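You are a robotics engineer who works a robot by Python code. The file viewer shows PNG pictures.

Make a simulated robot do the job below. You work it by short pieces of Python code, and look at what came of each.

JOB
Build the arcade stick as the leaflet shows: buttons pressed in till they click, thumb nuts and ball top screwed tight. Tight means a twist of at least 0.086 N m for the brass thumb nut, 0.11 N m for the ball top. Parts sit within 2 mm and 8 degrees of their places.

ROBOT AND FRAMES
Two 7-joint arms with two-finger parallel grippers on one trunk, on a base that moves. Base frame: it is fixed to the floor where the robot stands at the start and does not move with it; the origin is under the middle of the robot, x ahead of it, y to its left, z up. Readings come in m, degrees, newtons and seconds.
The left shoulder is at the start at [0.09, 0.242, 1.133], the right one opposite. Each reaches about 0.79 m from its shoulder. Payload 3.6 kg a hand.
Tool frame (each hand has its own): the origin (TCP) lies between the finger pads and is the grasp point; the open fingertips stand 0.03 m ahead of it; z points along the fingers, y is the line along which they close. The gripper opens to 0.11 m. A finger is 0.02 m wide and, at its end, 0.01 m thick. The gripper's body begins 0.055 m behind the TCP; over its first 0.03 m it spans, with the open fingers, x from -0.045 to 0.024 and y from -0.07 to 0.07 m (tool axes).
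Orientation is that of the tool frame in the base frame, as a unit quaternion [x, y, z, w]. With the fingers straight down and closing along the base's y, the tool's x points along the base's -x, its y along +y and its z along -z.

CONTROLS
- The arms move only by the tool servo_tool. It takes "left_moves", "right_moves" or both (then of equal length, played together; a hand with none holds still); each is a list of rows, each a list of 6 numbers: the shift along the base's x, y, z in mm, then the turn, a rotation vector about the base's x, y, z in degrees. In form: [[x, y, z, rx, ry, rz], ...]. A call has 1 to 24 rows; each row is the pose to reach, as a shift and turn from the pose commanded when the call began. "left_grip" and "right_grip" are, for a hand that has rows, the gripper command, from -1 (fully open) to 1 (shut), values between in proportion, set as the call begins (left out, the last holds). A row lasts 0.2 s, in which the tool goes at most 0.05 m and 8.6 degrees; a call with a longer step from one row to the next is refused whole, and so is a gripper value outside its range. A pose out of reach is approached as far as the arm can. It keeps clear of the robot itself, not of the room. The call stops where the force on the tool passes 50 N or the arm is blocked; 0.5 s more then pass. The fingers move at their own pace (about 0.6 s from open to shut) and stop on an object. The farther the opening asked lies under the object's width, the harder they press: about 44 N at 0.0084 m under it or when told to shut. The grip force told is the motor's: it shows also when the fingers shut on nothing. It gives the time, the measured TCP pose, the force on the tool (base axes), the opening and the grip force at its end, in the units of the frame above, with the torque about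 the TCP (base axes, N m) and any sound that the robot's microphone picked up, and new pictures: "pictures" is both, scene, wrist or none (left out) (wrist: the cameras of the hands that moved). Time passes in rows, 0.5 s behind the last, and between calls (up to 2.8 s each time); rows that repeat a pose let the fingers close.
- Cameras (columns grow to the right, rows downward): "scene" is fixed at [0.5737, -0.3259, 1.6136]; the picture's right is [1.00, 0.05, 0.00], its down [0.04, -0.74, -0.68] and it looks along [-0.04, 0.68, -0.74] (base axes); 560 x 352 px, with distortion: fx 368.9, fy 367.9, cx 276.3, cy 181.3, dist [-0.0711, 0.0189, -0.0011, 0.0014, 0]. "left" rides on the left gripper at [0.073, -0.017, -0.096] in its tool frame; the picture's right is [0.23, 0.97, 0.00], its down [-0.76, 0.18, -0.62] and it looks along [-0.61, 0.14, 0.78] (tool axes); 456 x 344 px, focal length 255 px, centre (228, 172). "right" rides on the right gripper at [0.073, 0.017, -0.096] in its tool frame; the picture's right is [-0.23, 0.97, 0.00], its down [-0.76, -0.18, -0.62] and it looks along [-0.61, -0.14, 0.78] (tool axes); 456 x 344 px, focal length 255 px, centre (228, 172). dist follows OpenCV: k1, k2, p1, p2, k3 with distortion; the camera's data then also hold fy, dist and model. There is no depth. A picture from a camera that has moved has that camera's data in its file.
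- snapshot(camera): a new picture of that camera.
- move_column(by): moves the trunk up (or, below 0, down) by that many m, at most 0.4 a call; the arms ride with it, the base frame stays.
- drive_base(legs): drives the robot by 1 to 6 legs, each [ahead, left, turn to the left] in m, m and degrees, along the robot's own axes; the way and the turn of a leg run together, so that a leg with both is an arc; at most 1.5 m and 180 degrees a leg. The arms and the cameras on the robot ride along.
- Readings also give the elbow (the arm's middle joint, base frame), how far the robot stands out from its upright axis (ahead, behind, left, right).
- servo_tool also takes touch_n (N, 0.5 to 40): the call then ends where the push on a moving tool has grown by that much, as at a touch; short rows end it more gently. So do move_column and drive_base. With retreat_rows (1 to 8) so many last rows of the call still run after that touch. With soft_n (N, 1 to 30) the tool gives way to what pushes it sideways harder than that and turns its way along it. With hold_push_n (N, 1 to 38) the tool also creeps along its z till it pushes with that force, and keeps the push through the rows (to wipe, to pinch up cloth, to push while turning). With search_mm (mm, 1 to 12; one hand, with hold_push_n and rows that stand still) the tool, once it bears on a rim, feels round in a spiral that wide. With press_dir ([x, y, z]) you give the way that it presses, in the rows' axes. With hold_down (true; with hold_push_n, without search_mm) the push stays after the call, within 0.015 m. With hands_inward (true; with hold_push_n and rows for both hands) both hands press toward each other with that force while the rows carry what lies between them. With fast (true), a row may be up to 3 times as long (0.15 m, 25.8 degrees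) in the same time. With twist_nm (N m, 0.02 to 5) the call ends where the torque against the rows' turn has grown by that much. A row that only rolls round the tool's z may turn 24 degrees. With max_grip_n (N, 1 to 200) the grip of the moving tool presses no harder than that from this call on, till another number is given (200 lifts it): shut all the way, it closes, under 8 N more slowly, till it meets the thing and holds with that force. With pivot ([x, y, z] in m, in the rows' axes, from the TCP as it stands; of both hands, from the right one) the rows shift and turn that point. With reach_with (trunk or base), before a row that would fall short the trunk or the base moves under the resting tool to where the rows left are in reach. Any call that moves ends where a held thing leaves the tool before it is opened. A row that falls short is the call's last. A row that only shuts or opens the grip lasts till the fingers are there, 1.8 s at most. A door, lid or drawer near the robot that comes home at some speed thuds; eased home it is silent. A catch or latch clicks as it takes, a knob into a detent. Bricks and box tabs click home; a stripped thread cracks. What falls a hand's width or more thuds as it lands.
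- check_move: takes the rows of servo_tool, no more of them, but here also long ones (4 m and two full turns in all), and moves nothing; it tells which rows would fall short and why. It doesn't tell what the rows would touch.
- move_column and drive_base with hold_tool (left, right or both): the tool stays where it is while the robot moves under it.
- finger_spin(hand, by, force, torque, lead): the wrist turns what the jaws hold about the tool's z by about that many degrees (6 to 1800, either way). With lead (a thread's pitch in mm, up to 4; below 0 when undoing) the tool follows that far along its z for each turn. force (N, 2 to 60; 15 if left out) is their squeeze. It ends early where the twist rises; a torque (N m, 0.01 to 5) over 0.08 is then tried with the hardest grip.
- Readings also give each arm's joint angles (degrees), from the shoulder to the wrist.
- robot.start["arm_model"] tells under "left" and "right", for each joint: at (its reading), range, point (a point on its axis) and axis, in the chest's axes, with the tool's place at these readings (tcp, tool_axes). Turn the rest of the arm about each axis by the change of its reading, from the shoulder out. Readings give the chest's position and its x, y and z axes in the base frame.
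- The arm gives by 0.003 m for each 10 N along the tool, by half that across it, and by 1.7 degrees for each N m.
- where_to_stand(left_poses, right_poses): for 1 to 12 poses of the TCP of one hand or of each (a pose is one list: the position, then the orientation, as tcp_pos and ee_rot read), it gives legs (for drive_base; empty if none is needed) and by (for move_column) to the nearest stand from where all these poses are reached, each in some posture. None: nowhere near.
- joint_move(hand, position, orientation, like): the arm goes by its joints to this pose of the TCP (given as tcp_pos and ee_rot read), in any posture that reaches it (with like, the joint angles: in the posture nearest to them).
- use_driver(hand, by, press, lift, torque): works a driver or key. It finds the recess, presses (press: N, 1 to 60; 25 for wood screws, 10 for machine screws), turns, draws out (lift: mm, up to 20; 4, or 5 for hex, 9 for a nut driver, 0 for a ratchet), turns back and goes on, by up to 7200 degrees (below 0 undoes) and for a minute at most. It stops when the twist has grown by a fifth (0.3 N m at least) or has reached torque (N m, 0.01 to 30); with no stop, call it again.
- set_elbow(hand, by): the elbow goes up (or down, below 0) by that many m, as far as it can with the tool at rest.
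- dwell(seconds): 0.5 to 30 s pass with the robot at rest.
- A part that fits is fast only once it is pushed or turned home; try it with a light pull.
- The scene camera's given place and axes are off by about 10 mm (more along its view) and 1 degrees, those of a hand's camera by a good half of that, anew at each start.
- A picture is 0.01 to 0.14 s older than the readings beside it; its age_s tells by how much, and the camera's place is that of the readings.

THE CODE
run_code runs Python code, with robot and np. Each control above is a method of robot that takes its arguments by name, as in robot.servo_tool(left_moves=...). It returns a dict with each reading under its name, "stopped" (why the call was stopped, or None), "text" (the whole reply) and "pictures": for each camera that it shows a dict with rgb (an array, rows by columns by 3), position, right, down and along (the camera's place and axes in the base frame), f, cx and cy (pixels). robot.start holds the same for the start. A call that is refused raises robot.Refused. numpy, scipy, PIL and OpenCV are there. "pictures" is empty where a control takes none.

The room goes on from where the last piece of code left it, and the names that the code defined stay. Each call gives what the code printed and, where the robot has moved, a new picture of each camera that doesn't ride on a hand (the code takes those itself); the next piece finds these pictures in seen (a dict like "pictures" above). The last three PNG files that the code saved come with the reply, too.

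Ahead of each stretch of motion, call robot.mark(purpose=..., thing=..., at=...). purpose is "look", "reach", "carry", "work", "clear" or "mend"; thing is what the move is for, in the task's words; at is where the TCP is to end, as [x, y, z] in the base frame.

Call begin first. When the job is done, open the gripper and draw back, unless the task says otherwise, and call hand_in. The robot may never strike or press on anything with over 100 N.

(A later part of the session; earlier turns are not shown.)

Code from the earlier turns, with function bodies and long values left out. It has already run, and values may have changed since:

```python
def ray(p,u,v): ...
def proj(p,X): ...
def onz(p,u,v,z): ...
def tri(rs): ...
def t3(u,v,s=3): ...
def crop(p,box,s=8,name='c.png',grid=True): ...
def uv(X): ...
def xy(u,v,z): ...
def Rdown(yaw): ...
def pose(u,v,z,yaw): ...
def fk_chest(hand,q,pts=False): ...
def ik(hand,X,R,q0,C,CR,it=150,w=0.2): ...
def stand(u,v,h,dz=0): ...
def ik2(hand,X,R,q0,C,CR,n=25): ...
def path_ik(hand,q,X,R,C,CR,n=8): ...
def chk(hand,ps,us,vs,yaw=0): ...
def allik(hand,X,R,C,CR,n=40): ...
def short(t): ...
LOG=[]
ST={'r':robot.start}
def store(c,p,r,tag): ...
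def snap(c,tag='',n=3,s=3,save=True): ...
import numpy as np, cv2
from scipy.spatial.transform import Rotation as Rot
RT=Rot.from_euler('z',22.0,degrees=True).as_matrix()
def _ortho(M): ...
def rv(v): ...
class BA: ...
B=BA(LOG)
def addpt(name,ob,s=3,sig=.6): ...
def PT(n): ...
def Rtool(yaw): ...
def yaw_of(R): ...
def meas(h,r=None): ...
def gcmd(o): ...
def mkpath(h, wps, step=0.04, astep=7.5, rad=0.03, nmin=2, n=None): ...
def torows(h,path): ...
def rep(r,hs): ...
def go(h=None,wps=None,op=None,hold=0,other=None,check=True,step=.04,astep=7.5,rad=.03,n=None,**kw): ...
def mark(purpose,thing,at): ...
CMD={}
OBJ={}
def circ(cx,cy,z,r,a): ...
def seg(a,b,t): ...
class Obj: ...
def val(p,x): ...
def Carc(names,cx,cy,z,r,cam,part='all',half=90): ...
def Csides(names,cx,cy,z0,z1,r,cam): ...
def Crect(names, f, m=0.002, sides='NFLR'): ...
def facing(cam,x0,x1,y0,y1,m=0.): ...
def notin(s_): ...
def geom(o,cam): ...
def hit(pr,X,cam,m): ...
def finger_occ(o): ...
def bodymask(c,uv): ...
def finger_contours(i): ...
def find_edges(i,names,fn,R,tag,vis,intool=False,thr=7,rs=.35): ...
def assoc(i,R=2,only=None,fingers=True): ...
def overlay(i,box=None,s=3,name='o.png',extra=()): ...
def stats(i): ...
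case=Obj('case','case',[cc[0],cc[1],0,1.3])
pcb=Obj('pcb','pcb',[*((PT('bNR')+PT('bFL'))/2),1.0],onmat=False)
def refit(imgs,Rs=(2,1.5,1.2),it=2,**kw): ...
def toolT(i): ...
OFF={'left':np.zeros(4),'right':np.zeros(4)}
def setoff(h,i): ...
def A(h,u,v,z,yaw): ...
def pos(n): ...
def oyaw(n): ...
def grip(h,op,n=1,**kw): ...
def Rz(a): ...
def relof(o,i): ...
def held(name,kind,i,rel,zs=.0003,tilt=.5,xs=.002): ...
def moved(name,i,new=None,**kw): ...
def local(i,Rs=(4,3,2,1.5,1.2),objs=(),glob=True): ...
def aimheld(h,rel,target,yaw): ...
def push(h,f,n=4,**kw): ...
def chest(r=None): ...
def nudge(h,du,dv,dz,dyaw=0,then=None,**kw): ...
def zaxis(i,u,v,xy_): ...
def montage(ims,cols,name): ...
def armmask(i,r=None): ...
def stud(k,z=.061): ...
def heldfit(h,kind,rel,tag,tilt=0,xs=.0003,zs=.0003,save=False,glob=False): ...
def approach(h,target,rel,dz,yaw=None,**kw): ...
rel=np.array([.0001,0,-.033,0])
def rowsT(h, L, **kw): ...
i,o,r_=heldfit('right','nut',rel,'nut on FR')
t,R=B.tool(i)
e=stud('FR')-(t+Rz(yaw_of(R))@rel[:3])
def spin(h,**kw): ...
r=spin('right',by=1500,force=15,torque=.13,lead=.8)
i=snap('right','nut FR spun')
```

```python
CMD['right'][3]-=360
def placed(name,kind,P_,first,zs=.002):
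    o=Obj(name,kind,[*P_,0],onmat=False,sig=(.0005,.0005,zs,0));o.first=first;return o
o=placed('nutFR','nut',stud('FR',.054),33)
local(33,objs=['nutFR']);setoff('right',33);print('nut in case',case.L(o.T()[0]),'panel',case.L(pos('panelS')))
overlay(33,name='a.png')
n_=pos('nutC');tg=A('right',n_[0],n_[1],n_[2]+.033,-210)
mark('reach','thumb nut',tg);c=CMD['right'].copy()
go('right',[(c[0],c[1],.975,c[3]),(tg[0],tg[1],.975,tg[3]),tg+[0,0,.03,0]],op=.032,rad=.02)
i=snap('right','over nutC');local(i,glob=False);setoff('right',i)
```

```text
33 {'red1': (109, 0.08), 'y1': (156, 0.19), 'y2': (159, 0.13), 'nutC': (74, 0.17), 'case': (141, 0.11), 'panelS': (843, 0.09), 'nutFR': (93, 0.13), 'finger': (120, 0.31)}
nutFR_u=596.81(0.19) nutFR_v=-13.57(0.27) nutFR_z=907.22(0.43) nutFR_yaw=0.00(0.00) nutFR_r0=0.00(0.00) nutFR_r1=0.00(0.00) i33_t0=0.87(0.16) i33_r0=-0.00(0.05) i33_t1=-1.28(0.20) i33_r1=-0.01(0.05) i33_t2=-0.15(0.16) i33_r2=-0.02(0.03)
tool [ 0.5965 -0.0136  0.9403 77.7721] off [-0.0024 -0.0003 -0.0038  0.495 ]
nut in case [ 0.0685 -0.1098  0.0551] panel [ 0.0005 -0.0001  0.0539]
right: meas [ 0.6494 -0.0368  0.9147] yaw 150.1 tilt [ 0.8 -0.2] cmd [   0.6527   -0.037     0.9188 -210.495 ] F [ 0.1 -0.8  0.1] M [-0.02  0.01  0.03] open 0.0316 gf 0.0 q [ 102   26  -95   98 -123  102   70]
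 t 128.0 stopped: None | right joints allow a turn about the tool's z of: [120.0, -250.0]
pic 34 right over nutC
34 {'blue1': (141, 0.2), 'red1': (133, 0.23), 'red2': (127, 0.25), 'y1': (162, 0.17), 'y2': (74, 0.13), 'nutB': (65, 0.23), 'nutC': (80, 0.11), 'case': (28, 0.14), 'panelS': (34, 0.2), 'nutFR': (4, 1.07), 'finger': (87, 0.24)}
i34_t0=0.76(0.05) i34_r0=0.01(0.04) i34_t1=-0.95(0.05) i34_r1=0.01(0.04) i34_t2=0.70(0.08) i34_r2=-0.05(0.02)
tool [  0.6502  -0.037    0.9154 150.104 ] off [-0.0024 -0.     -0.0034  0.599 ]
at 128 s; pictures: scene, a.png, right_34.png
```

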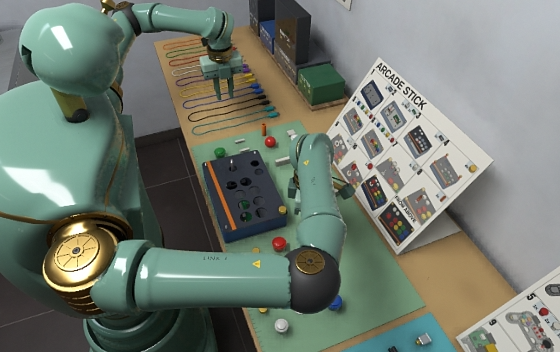

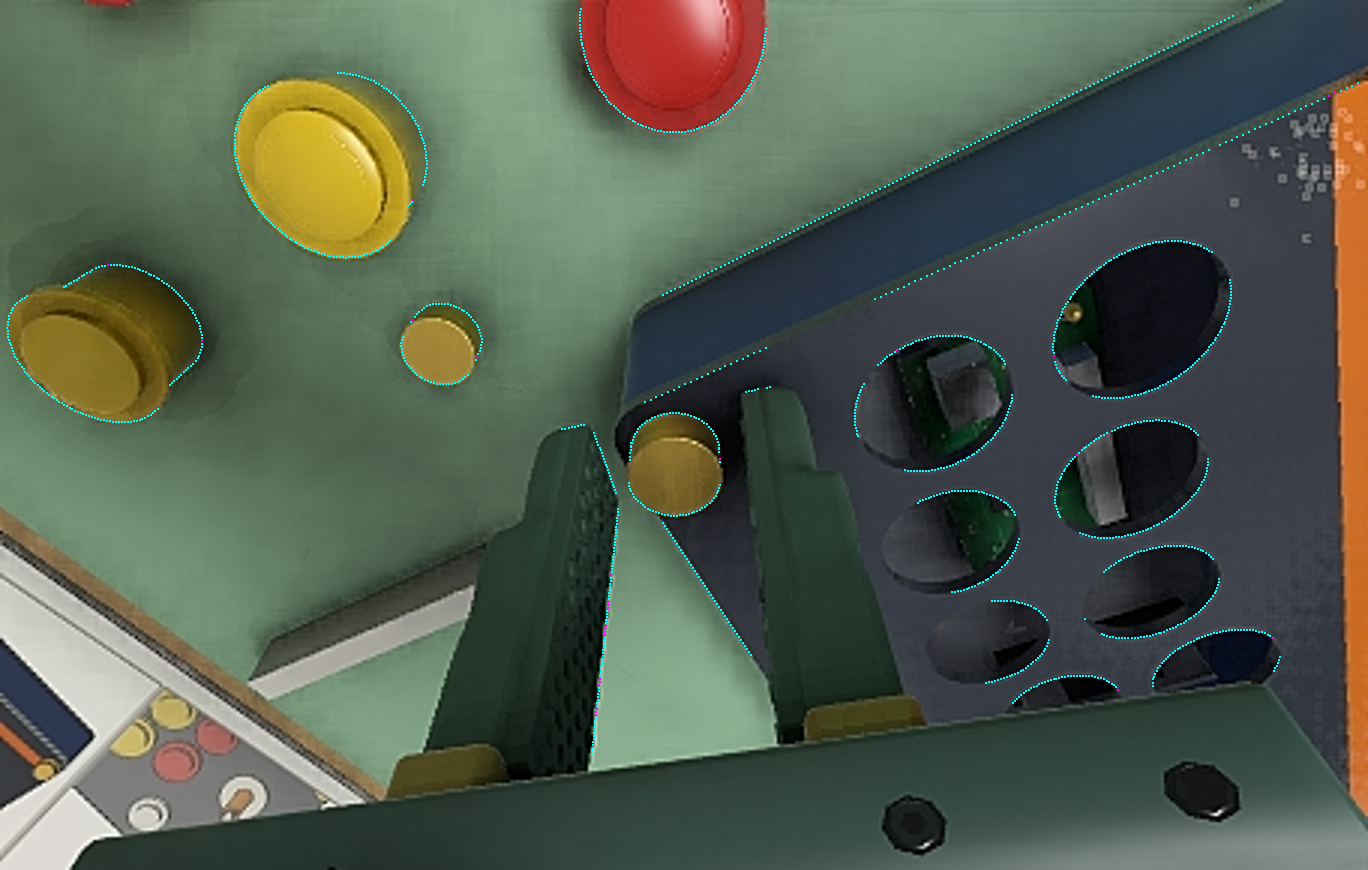

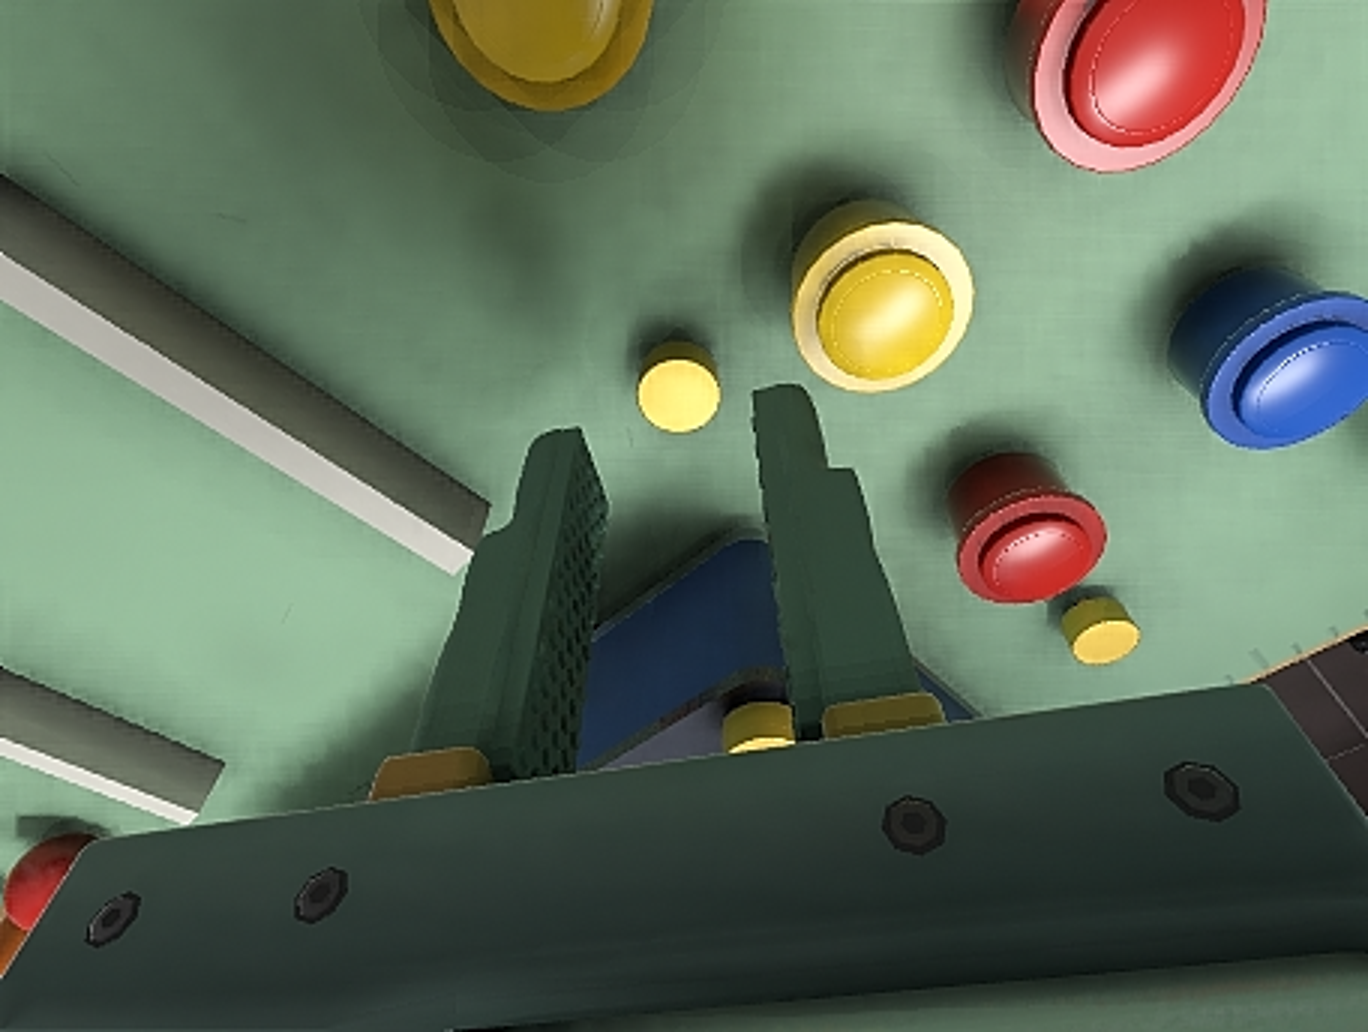

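```python
for q in [(753,392),(780,384),(797,385),(812,400),(828,465),(855,470),(868,520),(880,560),(915,690)]:
    o_,d_=B.ray(34,*t3(*q),intool=True);X=o_+d_*(.0097-o_[0])/d_[0];print(np.round([X[1]-.0158,.03-X[2]],4),end=' ')
print()
src5=r'''
def obstacles(skip=()):
    out=[];p=B.p;i=len(LOG)+5
    for o in OBJ.values():
        if not o.valid(i) or o.name in skip:continue
        t=o.T()[0];k=o.kind
        if k in('bt','bw'): out+=[(o.name,'c',t,p[k+'_rf'],t[2]+.0232),(o.name,'c',t,p[k+'_rf']-.004,t[2]+.030)]
        if k=='nut':out.append((o.name,'c',t,.009,t[2]+.012))
        if k=='ball':out.append((o.name,'c',t,.017,t[2]+.034))
        if k=='sleeve':out.append((o.name,'c',t,.007,t[2]+.043))
        if k=='washer':out.append((o.name,'c',t,.019,t[2]+.002))
        if k=='stick':out.append((o.name,'c',t,.0045,t[2]+.082))
        if k=='case':out.append((o.name,'b',o,(.08,.12),t[2]+.054))
    for nm,a,b,z in RAILS:
        for s in np.linspace(0,1,25):out.append((nm,'c',np.array(a)+(np.array(b)-a)*s,.006,z))
    return out
FPROF=[(0,.0125),(.026,.019),(.045,.022)]
def clear(P_,yaw,op,skip=(),op0=None):
    # least side gap between the fingers (TCP at P_) and anything taller than their ends
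    R=Rz(yaw)[:2,:2];best=(1,None)
    for h0,th in FPROF:
        z=P_[2]-.03+h0;y0=(op if op0 is None else op0)/2;y1=op/2+th
        xs,ys=np.meshgrid(np.linspace(-.01,.01,9),np.r_[np.linspace(y0,y1,9),-np.linspace(y0,y1,9)])
        Q=np.c_[xs.ravel(),ys.ravel()]@R.T+P_[:2]
        for nm,k,t,r,top in obstacles(skip):
            if top<z-.001:continue
            if k=='c':d=np.linalg.norm(Q-t[:2],axis=1).min()-r
            else:
                L=np.abs(t.L(np.c_[Q,Q[:,0]*0])[:,:2])-r;d=np.linalg.norm(np.maximum(L,0),axis=1).min()
            if d<best[0]:best=(d,nm)
    return round(best[0]*1000,1),best[1]
TILT={'left':np.zeros(3),'right':np.zeros(3)}
def torows(h,path):
    c=np.array(CMD[h]);out=[];n=len(path)
    for k,p in enumerate(path):
        dy=p[3]-c[3];assert abs(dy)<179
        R=Rot.from_euler('z',dy,degrees=True)*Rot.from_rotvec(RT@TILT[h]*min(1,(k+1)/max(1,n-2)))
        out.append([float(x) for x in (RT@(p[:3]-c[:3])*1000)]+[float(x) for x in R.as_rotvec(degrees=True)])
    TILT[h]=np.zeros(3)
    return out
def level(h,i=None):
    R=B.tool(i)[1] if i is not None else meas(h)[2]
    TILT[h]=np.cross(R[:,2],[0,0,-1.]);print('levelling by',np.round(np.degrees(TILT[h]),2))
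'''
exec(src5)
zt=B.p['zt']
RAILS=[('rail1',B.onz(29,*t3(947,175),zt+.02),B.onz(22,*t3(1255,600),zt+.02),zt+.02),('rail2',B.onz(27,276,160.5,zt+.02),B.onz(27,313,150.5,zt+.02),zt+.02),
 ('pr1',pcb.W([-.027,.026,0]),pcb.W([.012,.026,0]),zt+.008),('pr2',pcb.W([-.027,-.018,0]),pcb.W([.012,-.018,0]),zt+.008),('block',B.onz(14,*t3(1190,430),zt+.01),B.onz(14,*t3(1270,385),zt+.01),zt+.012)]
print(RAILS)
n_=pos('nutC')+[0,0,.033]
print([(y,clear(n_,y,.028,['nutC'])) for y in range(-210,-80,15)])
```

```text
[0.0012 0.0009] [ 0.0063 -0.    ] [0.0092 0.0015] [0.0111 0.0077] [0.011  0.0274] [0.0147 0.0299] [0.0145 0.0419] [0.0145 0.0502] [0.0141 0.0713] 
[('rail1', array([0.6541, 0.0299, 0.8721]), array([0.774 , 0.0358, 0.8721]), np.float64(0.8720743536881091)), ('rail2', array([0.6495, 0.1888, 0.8721]), array([0.765 , 0.1948, 0.8721]), np.float64(0.8720743536881091)), ('pr1', array([0.5619, 0.3191, 0.862 ]), array([0.6009, 0.3202, 0.862 ]), np.float64(0.8600743536881091)), ('pr2', array([0.5632, 0.2751, 0.862 ]), array([0.6021, 0.2762, 0.862 ]), np.float64(0.8600743536881091)), ('block', array([0.7277, 0.3011, 0.8621]), array([0.7383, 0.3177, 0.8621]), np.float64(0.8640743536881091))]
[(-210, (np.float64(-1.8), 'y1')), (-195, (np.float64(-0.5), 'y1')), (-180, (np.float64(-1.2), 'y1')), (-165, (np.float64(-0.2), 'y1')), (-150, (np.float64(4.5), 'y1')), (-135, (np.float64(9.3), 'case')), (-120, (np.float64(7.2), 'case')), (-105, (np.float64(7.9), 'case')), (-90, (np.float64(6.9), 'case'))]
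at 128 s; pictures: none, as the robot has not moved
```

```python
FPROF=[(0,.0115),(.027,.0155)]
def grab(h,name,yaw,zoff,op,force,pre=None,step=.022):
    p_=pos(name)+[0,0,zoff];print('clearance',clear(p_,yaw,op,[name]))
    tg=A(h,*p_,yaw);go(h,(pre or [])+[tg],op=op,step=step,rad=.01)
    grip(h,0,max_grip_n=force)
    i=snap(h,name+' gripped',save=False);LOG[i]['free']=False
    o=moved(name,i,name+'G',sig=(.002,.002,0,0));o.last=i
    local(i,objs=[name+'G'],glob=False,Rs=(3,2,1.5,1.2));rel,tl=relof(o,i);print('rel',rel);setoff(h,i)
    return i,np.array([rel[0],0,rel[2],0])
def err(h,i,target,rel):
    t,R=B.tool(i);e=np.array(target)-(t+(R@np.diag([-1,1,-1.]))@rel[:3]);print('err',e);return e
level('right',34);c=CMD['right'].copy()
i,rel=grab('right','nutC',-140,.033,.028,25,pre=[c+[0,0,-.008,55]])
tg=aimheld('right',rel,stud('FL'),-80)
mark('carry','thumb nut',tg);c=CMD['right'].copy()
go('right',[(c[0],c[1],.97,c[3]),(tg[0]+.005,tg[1]-.005,.98,tg[3]),tg+[0,0,.005,0]],rad=.035)
i,o,r_=heldfit('right','nut',rel,'nut near FL',save=True,glob=True)
rel[0]=(rel[0]+r_[0])/2;e=err('right',i,stud('FL'),rel);overlay(i,name='a.png')
```

```text
levelling by [0.28 0.69 0.  ]
clearance (np.float64(8.7), 'y1')
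right: meas [ 0.6505 -0.037   0.8837] yaw -140.2 tilt [-0.2 -0.4] cmd [   0.6527   -0.0373    0.8885 -140.599 ] F [ 0.9  0.1 -0.8] M [-0.02 -0.01  0.  ] open 0.0279 gf 0.0 q [ 104   24 -104   96 -116   92    4]
 t 130.7 stopped: None | right joints allow a turn about the tool's z of: [190.0, -180.0]
right: meas [ 0.6503 -0.0371  0.8842] yaw -140.2 tilt [-0.3 -0.4] cmd [   0.6527   -0.0373    0.8885 -140.599 ] F [0.3 0.4 1.7] M [-0.01 -0.02  0.01] open 0.0167 gf 25.5 q [ 104   24 -104   96 -116   92    4]
 t 131.7 stopped: None | right joints allow a turn about the tool's z of: [190.0, -180.0]
pic 35 right nutC gripped
35 {'red1': (23, 0.27), 'red2': (104, 0.22), 'y1': (45, 0.09), 'y2': (215, 0.14), 'case': (44, 0.13), 'panelS': (65, 0.11), 'nutCG': (47, 0.1)}
nutCG_u=650.54(0.09) nutCG_v=-37.60(0.11) nutCG_z=0.00(0.00) nutCG_yaw=0.00(0.00) nutCG_r0=0.00(0.00) nutCG_r1=0.00(0.00) i35_t0=1.36(0.05) i35_r0=-0.07(0.03) i35_t1=-0.04(0.06) i35_r1=0.12(0.05) i35_t2=0.26(0.05) i35_r2=0.11(0.03)
rel [  0.0005  -0.0001  -0.0326 140.2432]
tool [   0.6512   -0.0371    0.8847 -140.2444] off [-0.0015  0.0003 -0.0038  0.3546]
right: meas [0.5914 0.2059 0.95  ] yaw -79.9 tilt [ 0.1 -0.2] cmd [  0.5936   0.2055   0.9545 -80.3546] F [ 0.2 -0.2 -0.4] M [0.05 0.01 0.03] open 0.0167 gf 25.5 q [ 112  -17 -101   68 -105   97  -47]
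 t 134.7 stopped: None | right joints allow a turn about the tool's z of: [240.0, -120.0]
pic 36 right nut near FL
36 {'green1': (99, 0.51), 'white1': (25, 0.1), 'ball': (61, 0.15), 'case': (150, 0.15), 'stickS': (84, 0.24), 'panelS': (402, 0.13), 'nutH36': (47, 0.09)}
i36_t0=0.22(0.16) i36_r0=0.04(0.05) i36_t1=0.54(0.16) i36_r1=0.10(0.04) i36_t2=0.20(0.15) i36_r2=0.06(0.03) nutH36_u=591.15(0.19) nutH36_v=206.23(0.23) nutH36_z=917.97(0.27) nutH36_yaw=-79.92(0.00) nutH36_r0=0.00(0.00) nutH36_r1=0.00(0.00)
rel [ 0.0006 -0.0001 -0.0325 -0.057 ] [0.0443 0.0378]
tool [  0.5911   0.2068   0.9505 -79.8583] off [-0.0025  0.0014 -0.004   0.4963]
err [ 0.001  -0.0011 -0.0048]
at 135 s; pictures: scene, right_36.png, a.png
```

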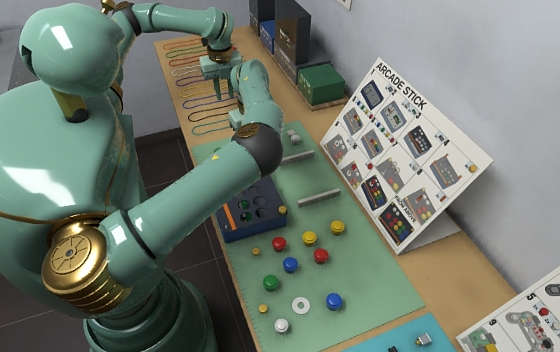

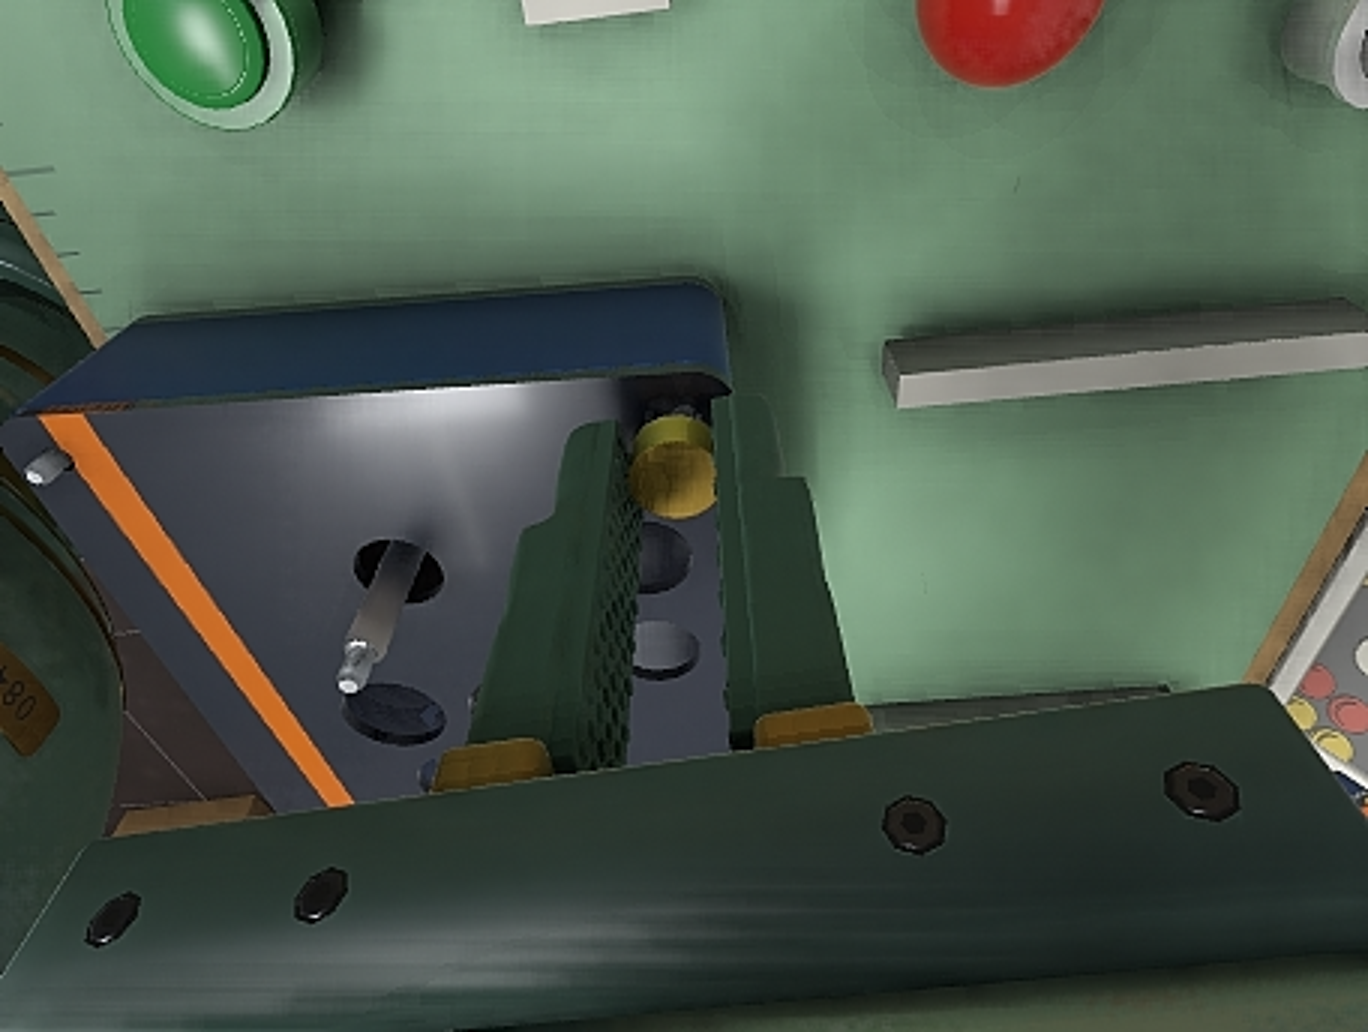

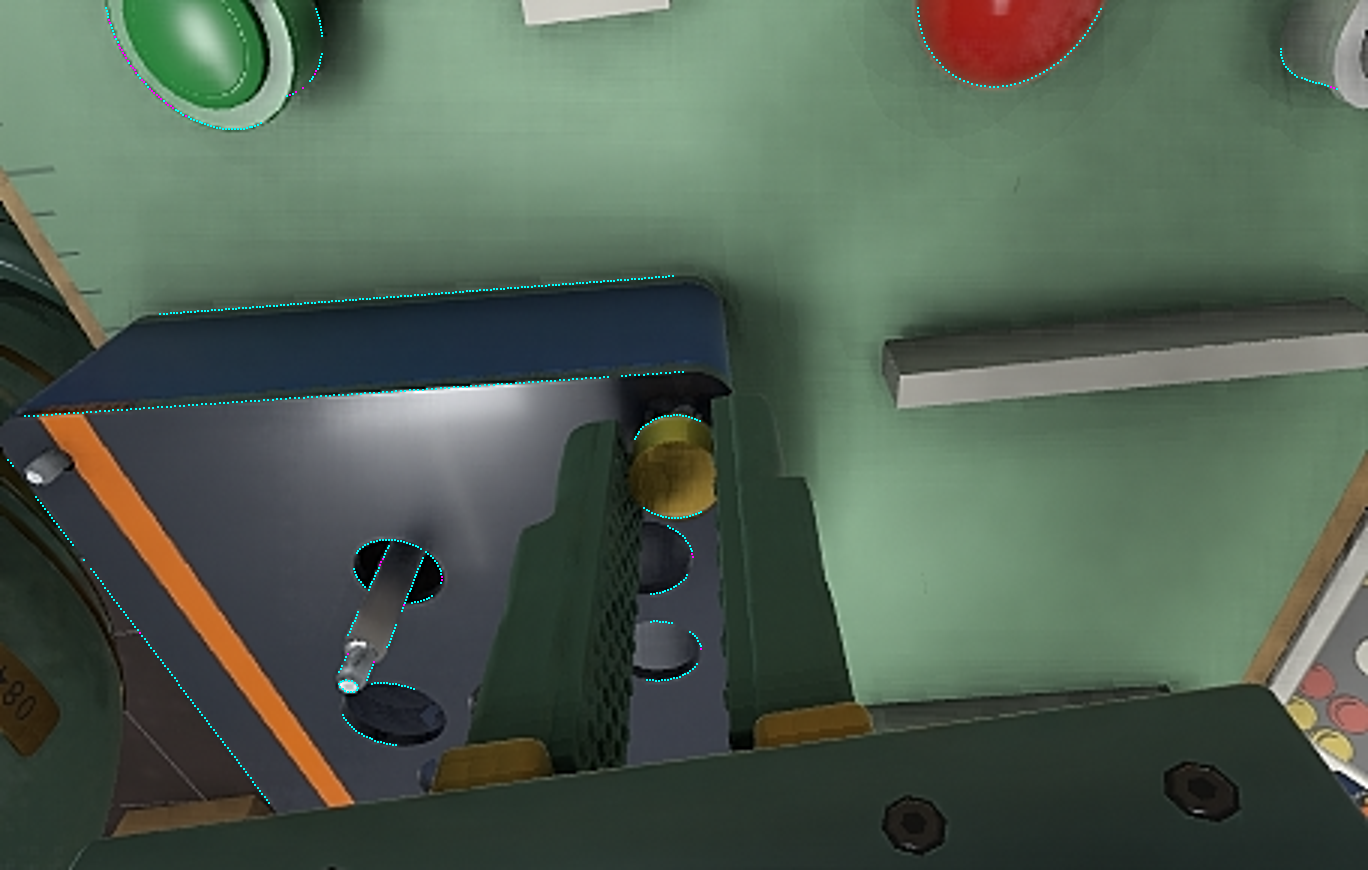

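```python
def seat_nut(k,rel,e):
    nudge('right',e[0],e[1],e[2]+.003,0,then=-.010,st=.002,touch_n=3)
    i,o,r_=heldfit('right','nut',rel,'nut on '+k);e=err('right',i,stud(k),rel);z=case.L(o.T()[0])[2];print('nut base',z)
    n=0
    while z>.0578 and n<2:
        rowsT('right',[(e[0]/2,e[1]/2,0,0)]+[(e[0],e[1],0,0)]*3,hold_push_n=3)
        i,o,r_=heldfit('right','nut',rel,'nut on '+k);e=err('right',i,stud(k),rel);z=case.L(o.T()[0])[2];print('nut base',z);n+=1
    return z
z=seat_nut('FL',rel,e)
```

```text
right: meas [0.5921 0.206  0.9416] yaw -80.0 tilt [ 0.2 -0. ] cmd [  0.5946   0.2044   0.9456 -80.3546] F [ 0.4  2.3 -0.7] M [0. 0. 0.] open 0.0167 gf 26.0 q [ 111  -17 -102   68 -105   96  -47]
 t 136.5 stopped: stopped in row 6 (right hand): the force on the tool changed by as much as was asked; the commanded pose now lies on the row's line, as far along as the tool got | right joints allow a turn about the tool's z of: [240.0, -120.0] | stopped in row 6 (right hand): the force on the tool changed by as much as was asked; the commanded pose now lies on the row's line, as far along as the tool got
pic 37 right nut on FL
37 {'green1': (108, 0.53), 'white1': (24, 0.15), 'ball': (59, 0.13), 'case': (150, 0.15), 'stickS': (95, 0.21), 'panelS': (396, 0.14), 'nutH37': (47, 0.1)}
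i37_t0=0.69(0.05) i37_r0=-0.01(0.03) i37_t1=-0.18(0.05) i37_r1=0.07(0.03) i37_t2=-0.31(0.04) i37_r2=0.03(0.02) nutH37_u=592.41(0.12) nutH37_v=205.20(0.17) nutH37_z=908.63(0.23) nutH37_yaw=-80.04(0.00) nutH37_r0=0.00(0.00) nutH37_r1=0.00(0.00)
rel [ 0.0005  0.     -0.0326 -0.0272] [0.0021 0.0289]
tool [  0.5923   0.2057   0.9412 -80.0103] off [-0.0023  0.0013 -0.0045  0.3443]
err [-0.0003  0.      0.0045]
nut base 0.0565421262760446
at 137 s; pictures: scene
```

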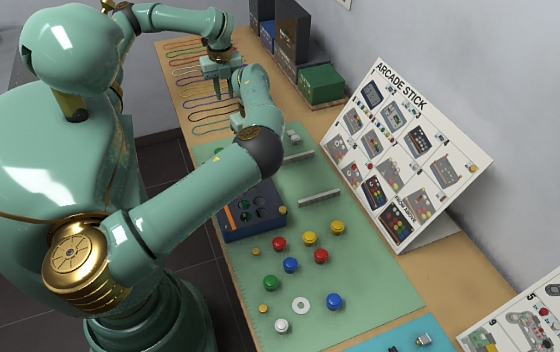

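```python
def spin(h,**kw):
    q0=ST['r'][h+'_joint angles'][6]
    r=robot.finger_spin(hand=h,**kw);ST['r']=r
    q,y,_=meas(h,r);dq=(r[h+'_joint angles'][6]-q0)*(-1 if h=='right' else 1);g_=CMD[h][3]+dq
    CMD[h][2]=q[2]-OFF[h][2];CMD[h][3]=g_+(y-OFF[h][3]-g_+180)%360-180
    rep(r,[h]);return r
mark('work','thumb nut',CMD['right'])
r=spin('right',by=1500,force=15,torque=.13,lead=.8)
i=snap('right','nut FL spun')
o=placed('nutFL','nut',stud('FL',.054),i)
local(i,objs=['nutFL'],glob=False);setoff('right',i);print('nut in case',case.L(o.T()[0]),'panel',case.L(pos('panelS')))
overlay(i,name='a.png')
```

```text
right: meas [0.5936 0.2044 0.9401] yaw -149.3 tilt [0.7 0.3] cmd [   0.5946    0.2044    0.9446 -149.6248] F [-0.  -0.1  0. ] M [-0.04 -0.    0.02] open 0.0277 gf 0.1 q [ 116  -18 -108   68  -95   89   24]
 t 208.0 stopped: the twist at the wrist rose to the torque asked for | fingers rolled: 1150.0 | strokes: 9 | stopped: the twist at the wrist rose to the torque asked for
pic 38 right nut FL spun
38 {'green1': (111, 0.15), 'ball': (25, 0.15), 'case': (83, 0.28), 'stickS': (29, 0.2), 'panelS': (246, 0.16), 'nutFL': (94, 0.11), 'finger': (122, 0.15)}
nutFL_u=592.83(0.25) nutFL_v=205.12(0.10) nutFL_z=906.57(0.39) nutFL_yaw=0.00(0.00) nutFL_r0=0.00(0.00) nutFL_r1=0.00(0.00) i38_t0=-0.41(0.07) i38_r0=0.02(0.04) i38_t1=0.41(0.07) i38_r1=-0.07(0.06) i38_t2=0.32(0.09) i38_r2=0.05(0.03)
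tool [   0.5932    0.2056    0.9399 -149.155 ] off [-0.0014  0.0013 -0.0047  0.4698]
nut in case [0.0697 0.1089 0.0545] panel [ 0.0005 -0.0001  0.0538]
at 208 s; pictures: scene, right_38.png, a.png
```

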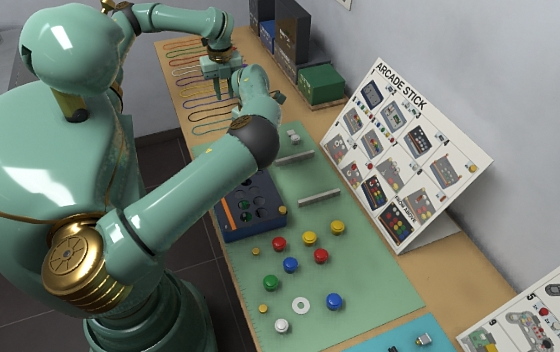

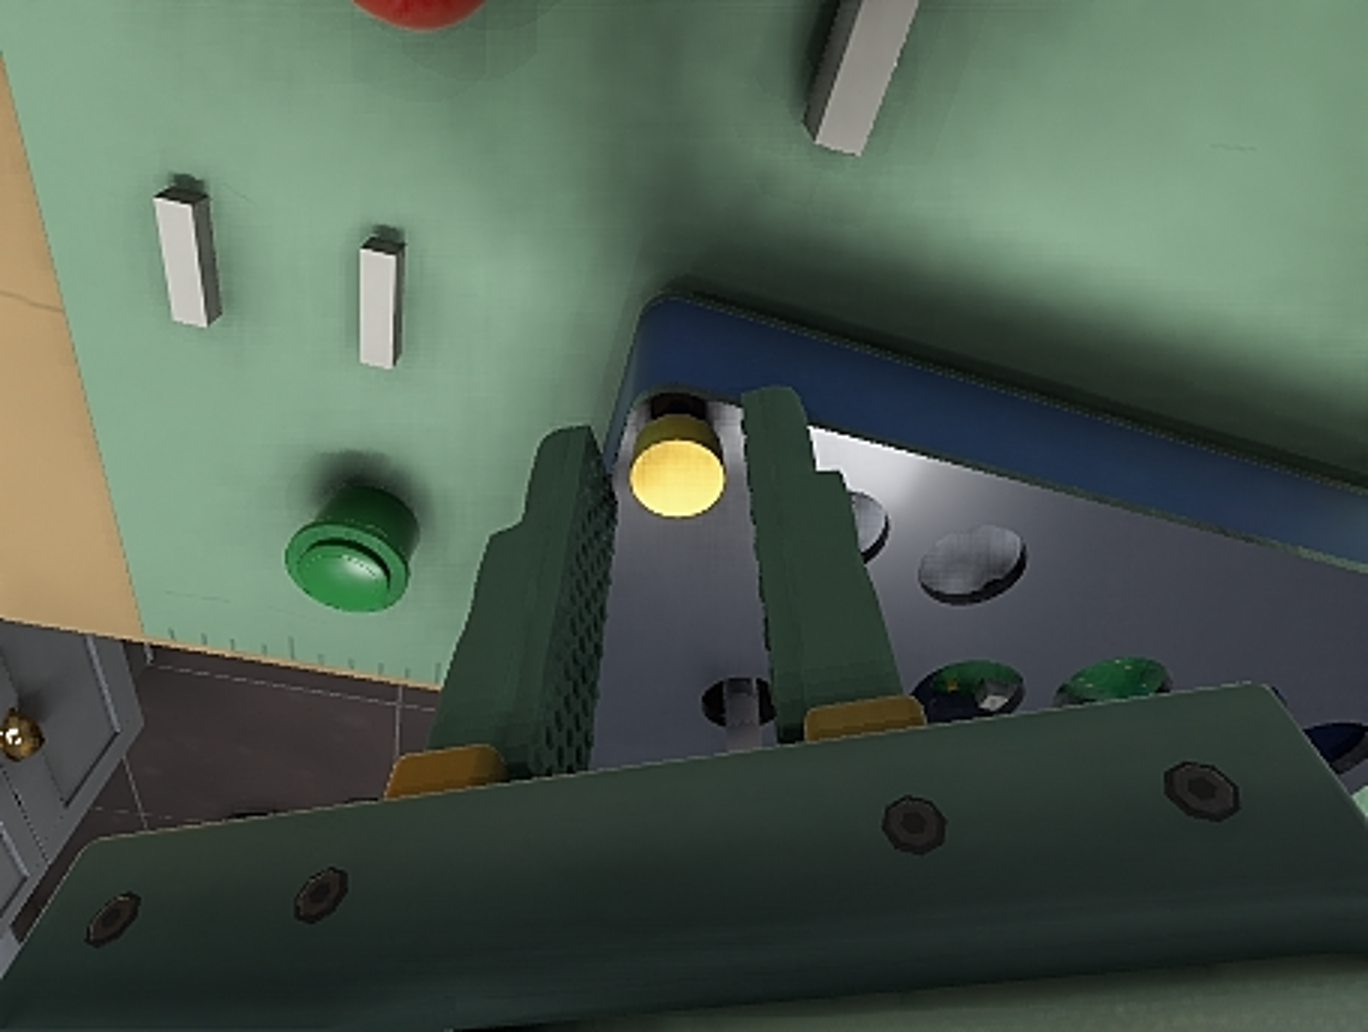

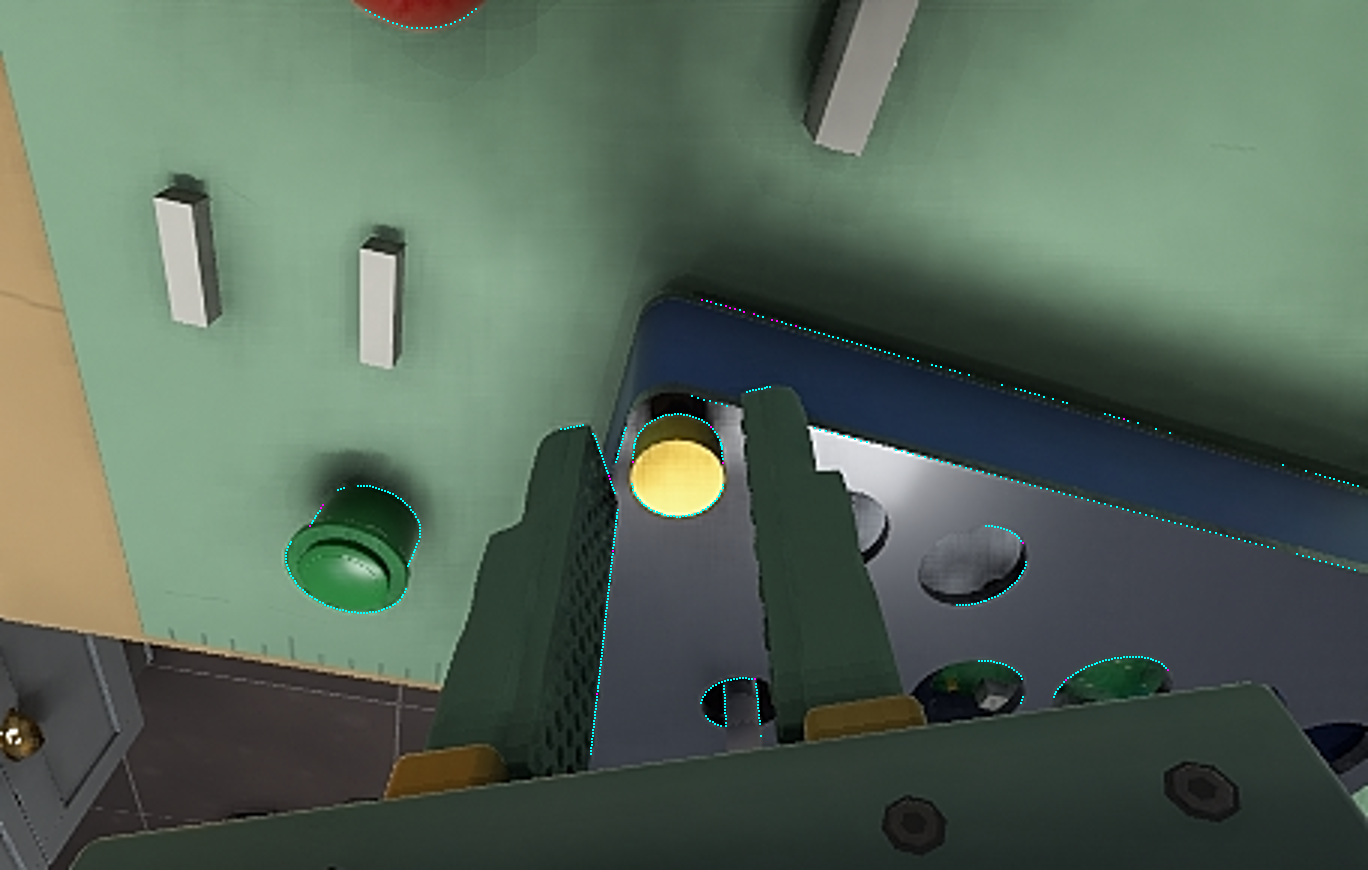

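```python
n_=pos('nutB')+[0,0,.033];print([(y,clear(n_,y,.028,['nutB'])[0]) for y in range(-150,-50,15)])
def hover(h,name,yaw,zoff,op,zt_=.975,dz=.032,via=None,save=False):
    p_=pos(name)+[0,0,zoff];tg=A(h,*p_,yaw);c=CMD[h].copy();z=zt_-OFF[h][2]
    go(h,[(c[0],c[1],z,c[3])]+(via or [])+[(tg[0],tg[1],z,tg[3]),tg+[0,0,dz,0]],op=op,rad=.03)
    i=snap(h,'over '+name,save=save);local(i,glob=False,Rs=(3,2,1.5,1.2));setoff(h,i);return i
mark('reach','thumb nut',n_)
level('right',38)
i=hover('right','nutB',-105,.033,.028)
level('right',i)
i,rel=grab('right','nutB',-105,.033,.028,25)
tg=aimheld('right',rel,stud('NL'),-80)
mark('carry','thumb nut',tg);c=CMD['right'].copy()
go('right',[(c[0],c[1],.975,c[3]),(tg[0],tg[1]-.005,.98,tg[3]),tg+[0,0,.005,0]],rad=.03)
i,o,r_=heldfit('right','nut',rel,'nut near NL',save=True,glob=True)
rel[0]=(rel[0]+r_[0])/2;e=err('right',i,stud('NL'),rel);overlay(i,name='a.png')
```

```text
[(-150, np.float64(15.0)), (-135, np.float64(15.9)), (-120, np.float64(12.8)), (-105, np.float64(13.0)), (-90, np.float64(14.3)), (-75, np.float64(12.6)), (-60, np.float64(13.4))]
levelling by [-0.24  0.68  0.  ]
right: meas [ 0.5116 -0.0719  0.9158] yaw -105.2 tilt [ 0.3 -0. ] cmd [   0.5137   -0.0726    0.9218 -105.4698] F [-0.4 -0.5  0.3] M [-0.01 -0.01 -0.02] open 0.0277 gf 0.1 q [ 123   33 -118  132 -109   78   -3]
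 t 210.6 stopped: None | right joints allow a turn about the tool's z of: [210.0, -170.0]
pic 39 right over nutB
39 {'blue1': (143, 0.11), 'blue2': (55, 0.43), 'red1': (114, 0.1), 'red2': (65, 0.29), 'y1': (110, 0.11), 'nutB': (70, 0.15), 'washer': (114, 0.09), 'case': (31, 0.14), 'panelS': (363, 0.2), 'finger': (95, 0.18)}
i39_t0=0.31(0.03) i39_r0=-0.03(0.02) i39_t1=-0.10(0.02) i39_r1=0.12(0.03) i39_t2=0.82(0.06) i39_r2=-0.10(0.01)
tool [   0.5115   -0.0723    0.917  -105.2853] off [-0.0021  0.0003 -0.0048  0.1844]
levelling by [-0.03  0.14  0.  ]
clearance (np.float64(13.0), 'red1')
right: meas [ 0.5143 -0.0707  0.8844] yaw -104.7 tilt [-0.2  0.2] cmd [   0.5144   -0.0717    0.8899 -105.1844] F [0.6 0.5 0.1] M [ 0.03 -0.   -0.01] open 0.0277 gf 0.0 q [ 118   32 -120  130 -113   76   -1]
 t 211.7 stopped: None | right joints allow a turn about the tool's z of: [210.0, -170.0]
right: meas [ 0.5142 -0.0701  0.8847] yaw -104.8 tilt [-0.3  0.1] cmd [   0.5144   -0.0717    0.8899 -105.1844] F [-1.  -0.6  2.1] M [-0.01  0.01  0.01] open 0.0172 gf 25.6 q [ 118   32 -120  130 -113   76   -2]
 t 212.7 stopped: None | right joints allow a turn about the tool's z of: [210.0, -170.0]
pic 40 right nutB gripped
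40 {'blue1': (152, 0.26), 'red1': (161, 0.2), 'y1': (38, 0.33), 'case': (43, 0.17), 'panelS': (525, 0.14), 'nutBG': (49, 0.12)}
nutBG_u=512.67(0.11) nutBG_v=-71.19(0.08) nutBG_z=0.00(0.00) nutBG_yaw=0.00(0.00) nutBG_r0=0.00(0.00) nutBG_r1=0.00(0.00) i40_t0=-0.58(0.02) i40_r0=-0.10(0.03) i40_t1=0.25(0.02) i40_r1=0.17(0.03) i40_t2=0.41(0.04) i40_r2=0.05(0.01)
rel [  0.0008  -0.0001  -0.0336 104.6892]
tool [   0.5133   -0.0705    0.8857 -104.6896] off [-0.0011  0.0012 -0.0042  0.4948]
right: meas [0.452  0.2032 0.9513] yaw -80.0 tilt [-0.2  0.3] cmd [  0.4551   0.2016   0.9559 -80.4948] F [-0.8  1.   0.8] M [ 0.01 -0.    0.02] open 0.0172 gf 25.7 q [ 121  -18 -102   95  -96   84  -17]
 t 215.6 stopped: None | right joints allow a turn about the tool's z of: [190.0, -150.0]
pic 41 right nut near NL
41 {'green1': (52, 0.13), 'case': (145, 0.18), 'stickS': (83, 0.2), 'panelS': (474, 0.12), 'nutFL': (25, 0.32), 'nutH41': (48, 0.12)}
i41_t0=0.14(0.16) i41_r0=0.03(0.06) i41_t1=-0.28(0.17) i41_r1=-0.01(0.06) i41_t2=-0.04(0.19) i41_r2=-0.03(0.04) nutH41_u=452.84(0.19) nutH41_v=202.16(0.23) nutH41_z=917.50(0.30) nutH41_yaw=-80.02(0.00) nutH41_r0=0.00(0.00) nutH41_r1=0.00(0.00)
rel [ 0.0008 -0.     -0.0335  0.026 ] [-0.3127 -0.1279]
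tool [  0.4528   0.2027   0.9509 -80.0486] off [-0.0023  0.0012 -0.0049  0.4462]
err [ 0.0013 -0.0001 -0.0043]
at 216 s; pictures: scene, right_41.png, a.png
```

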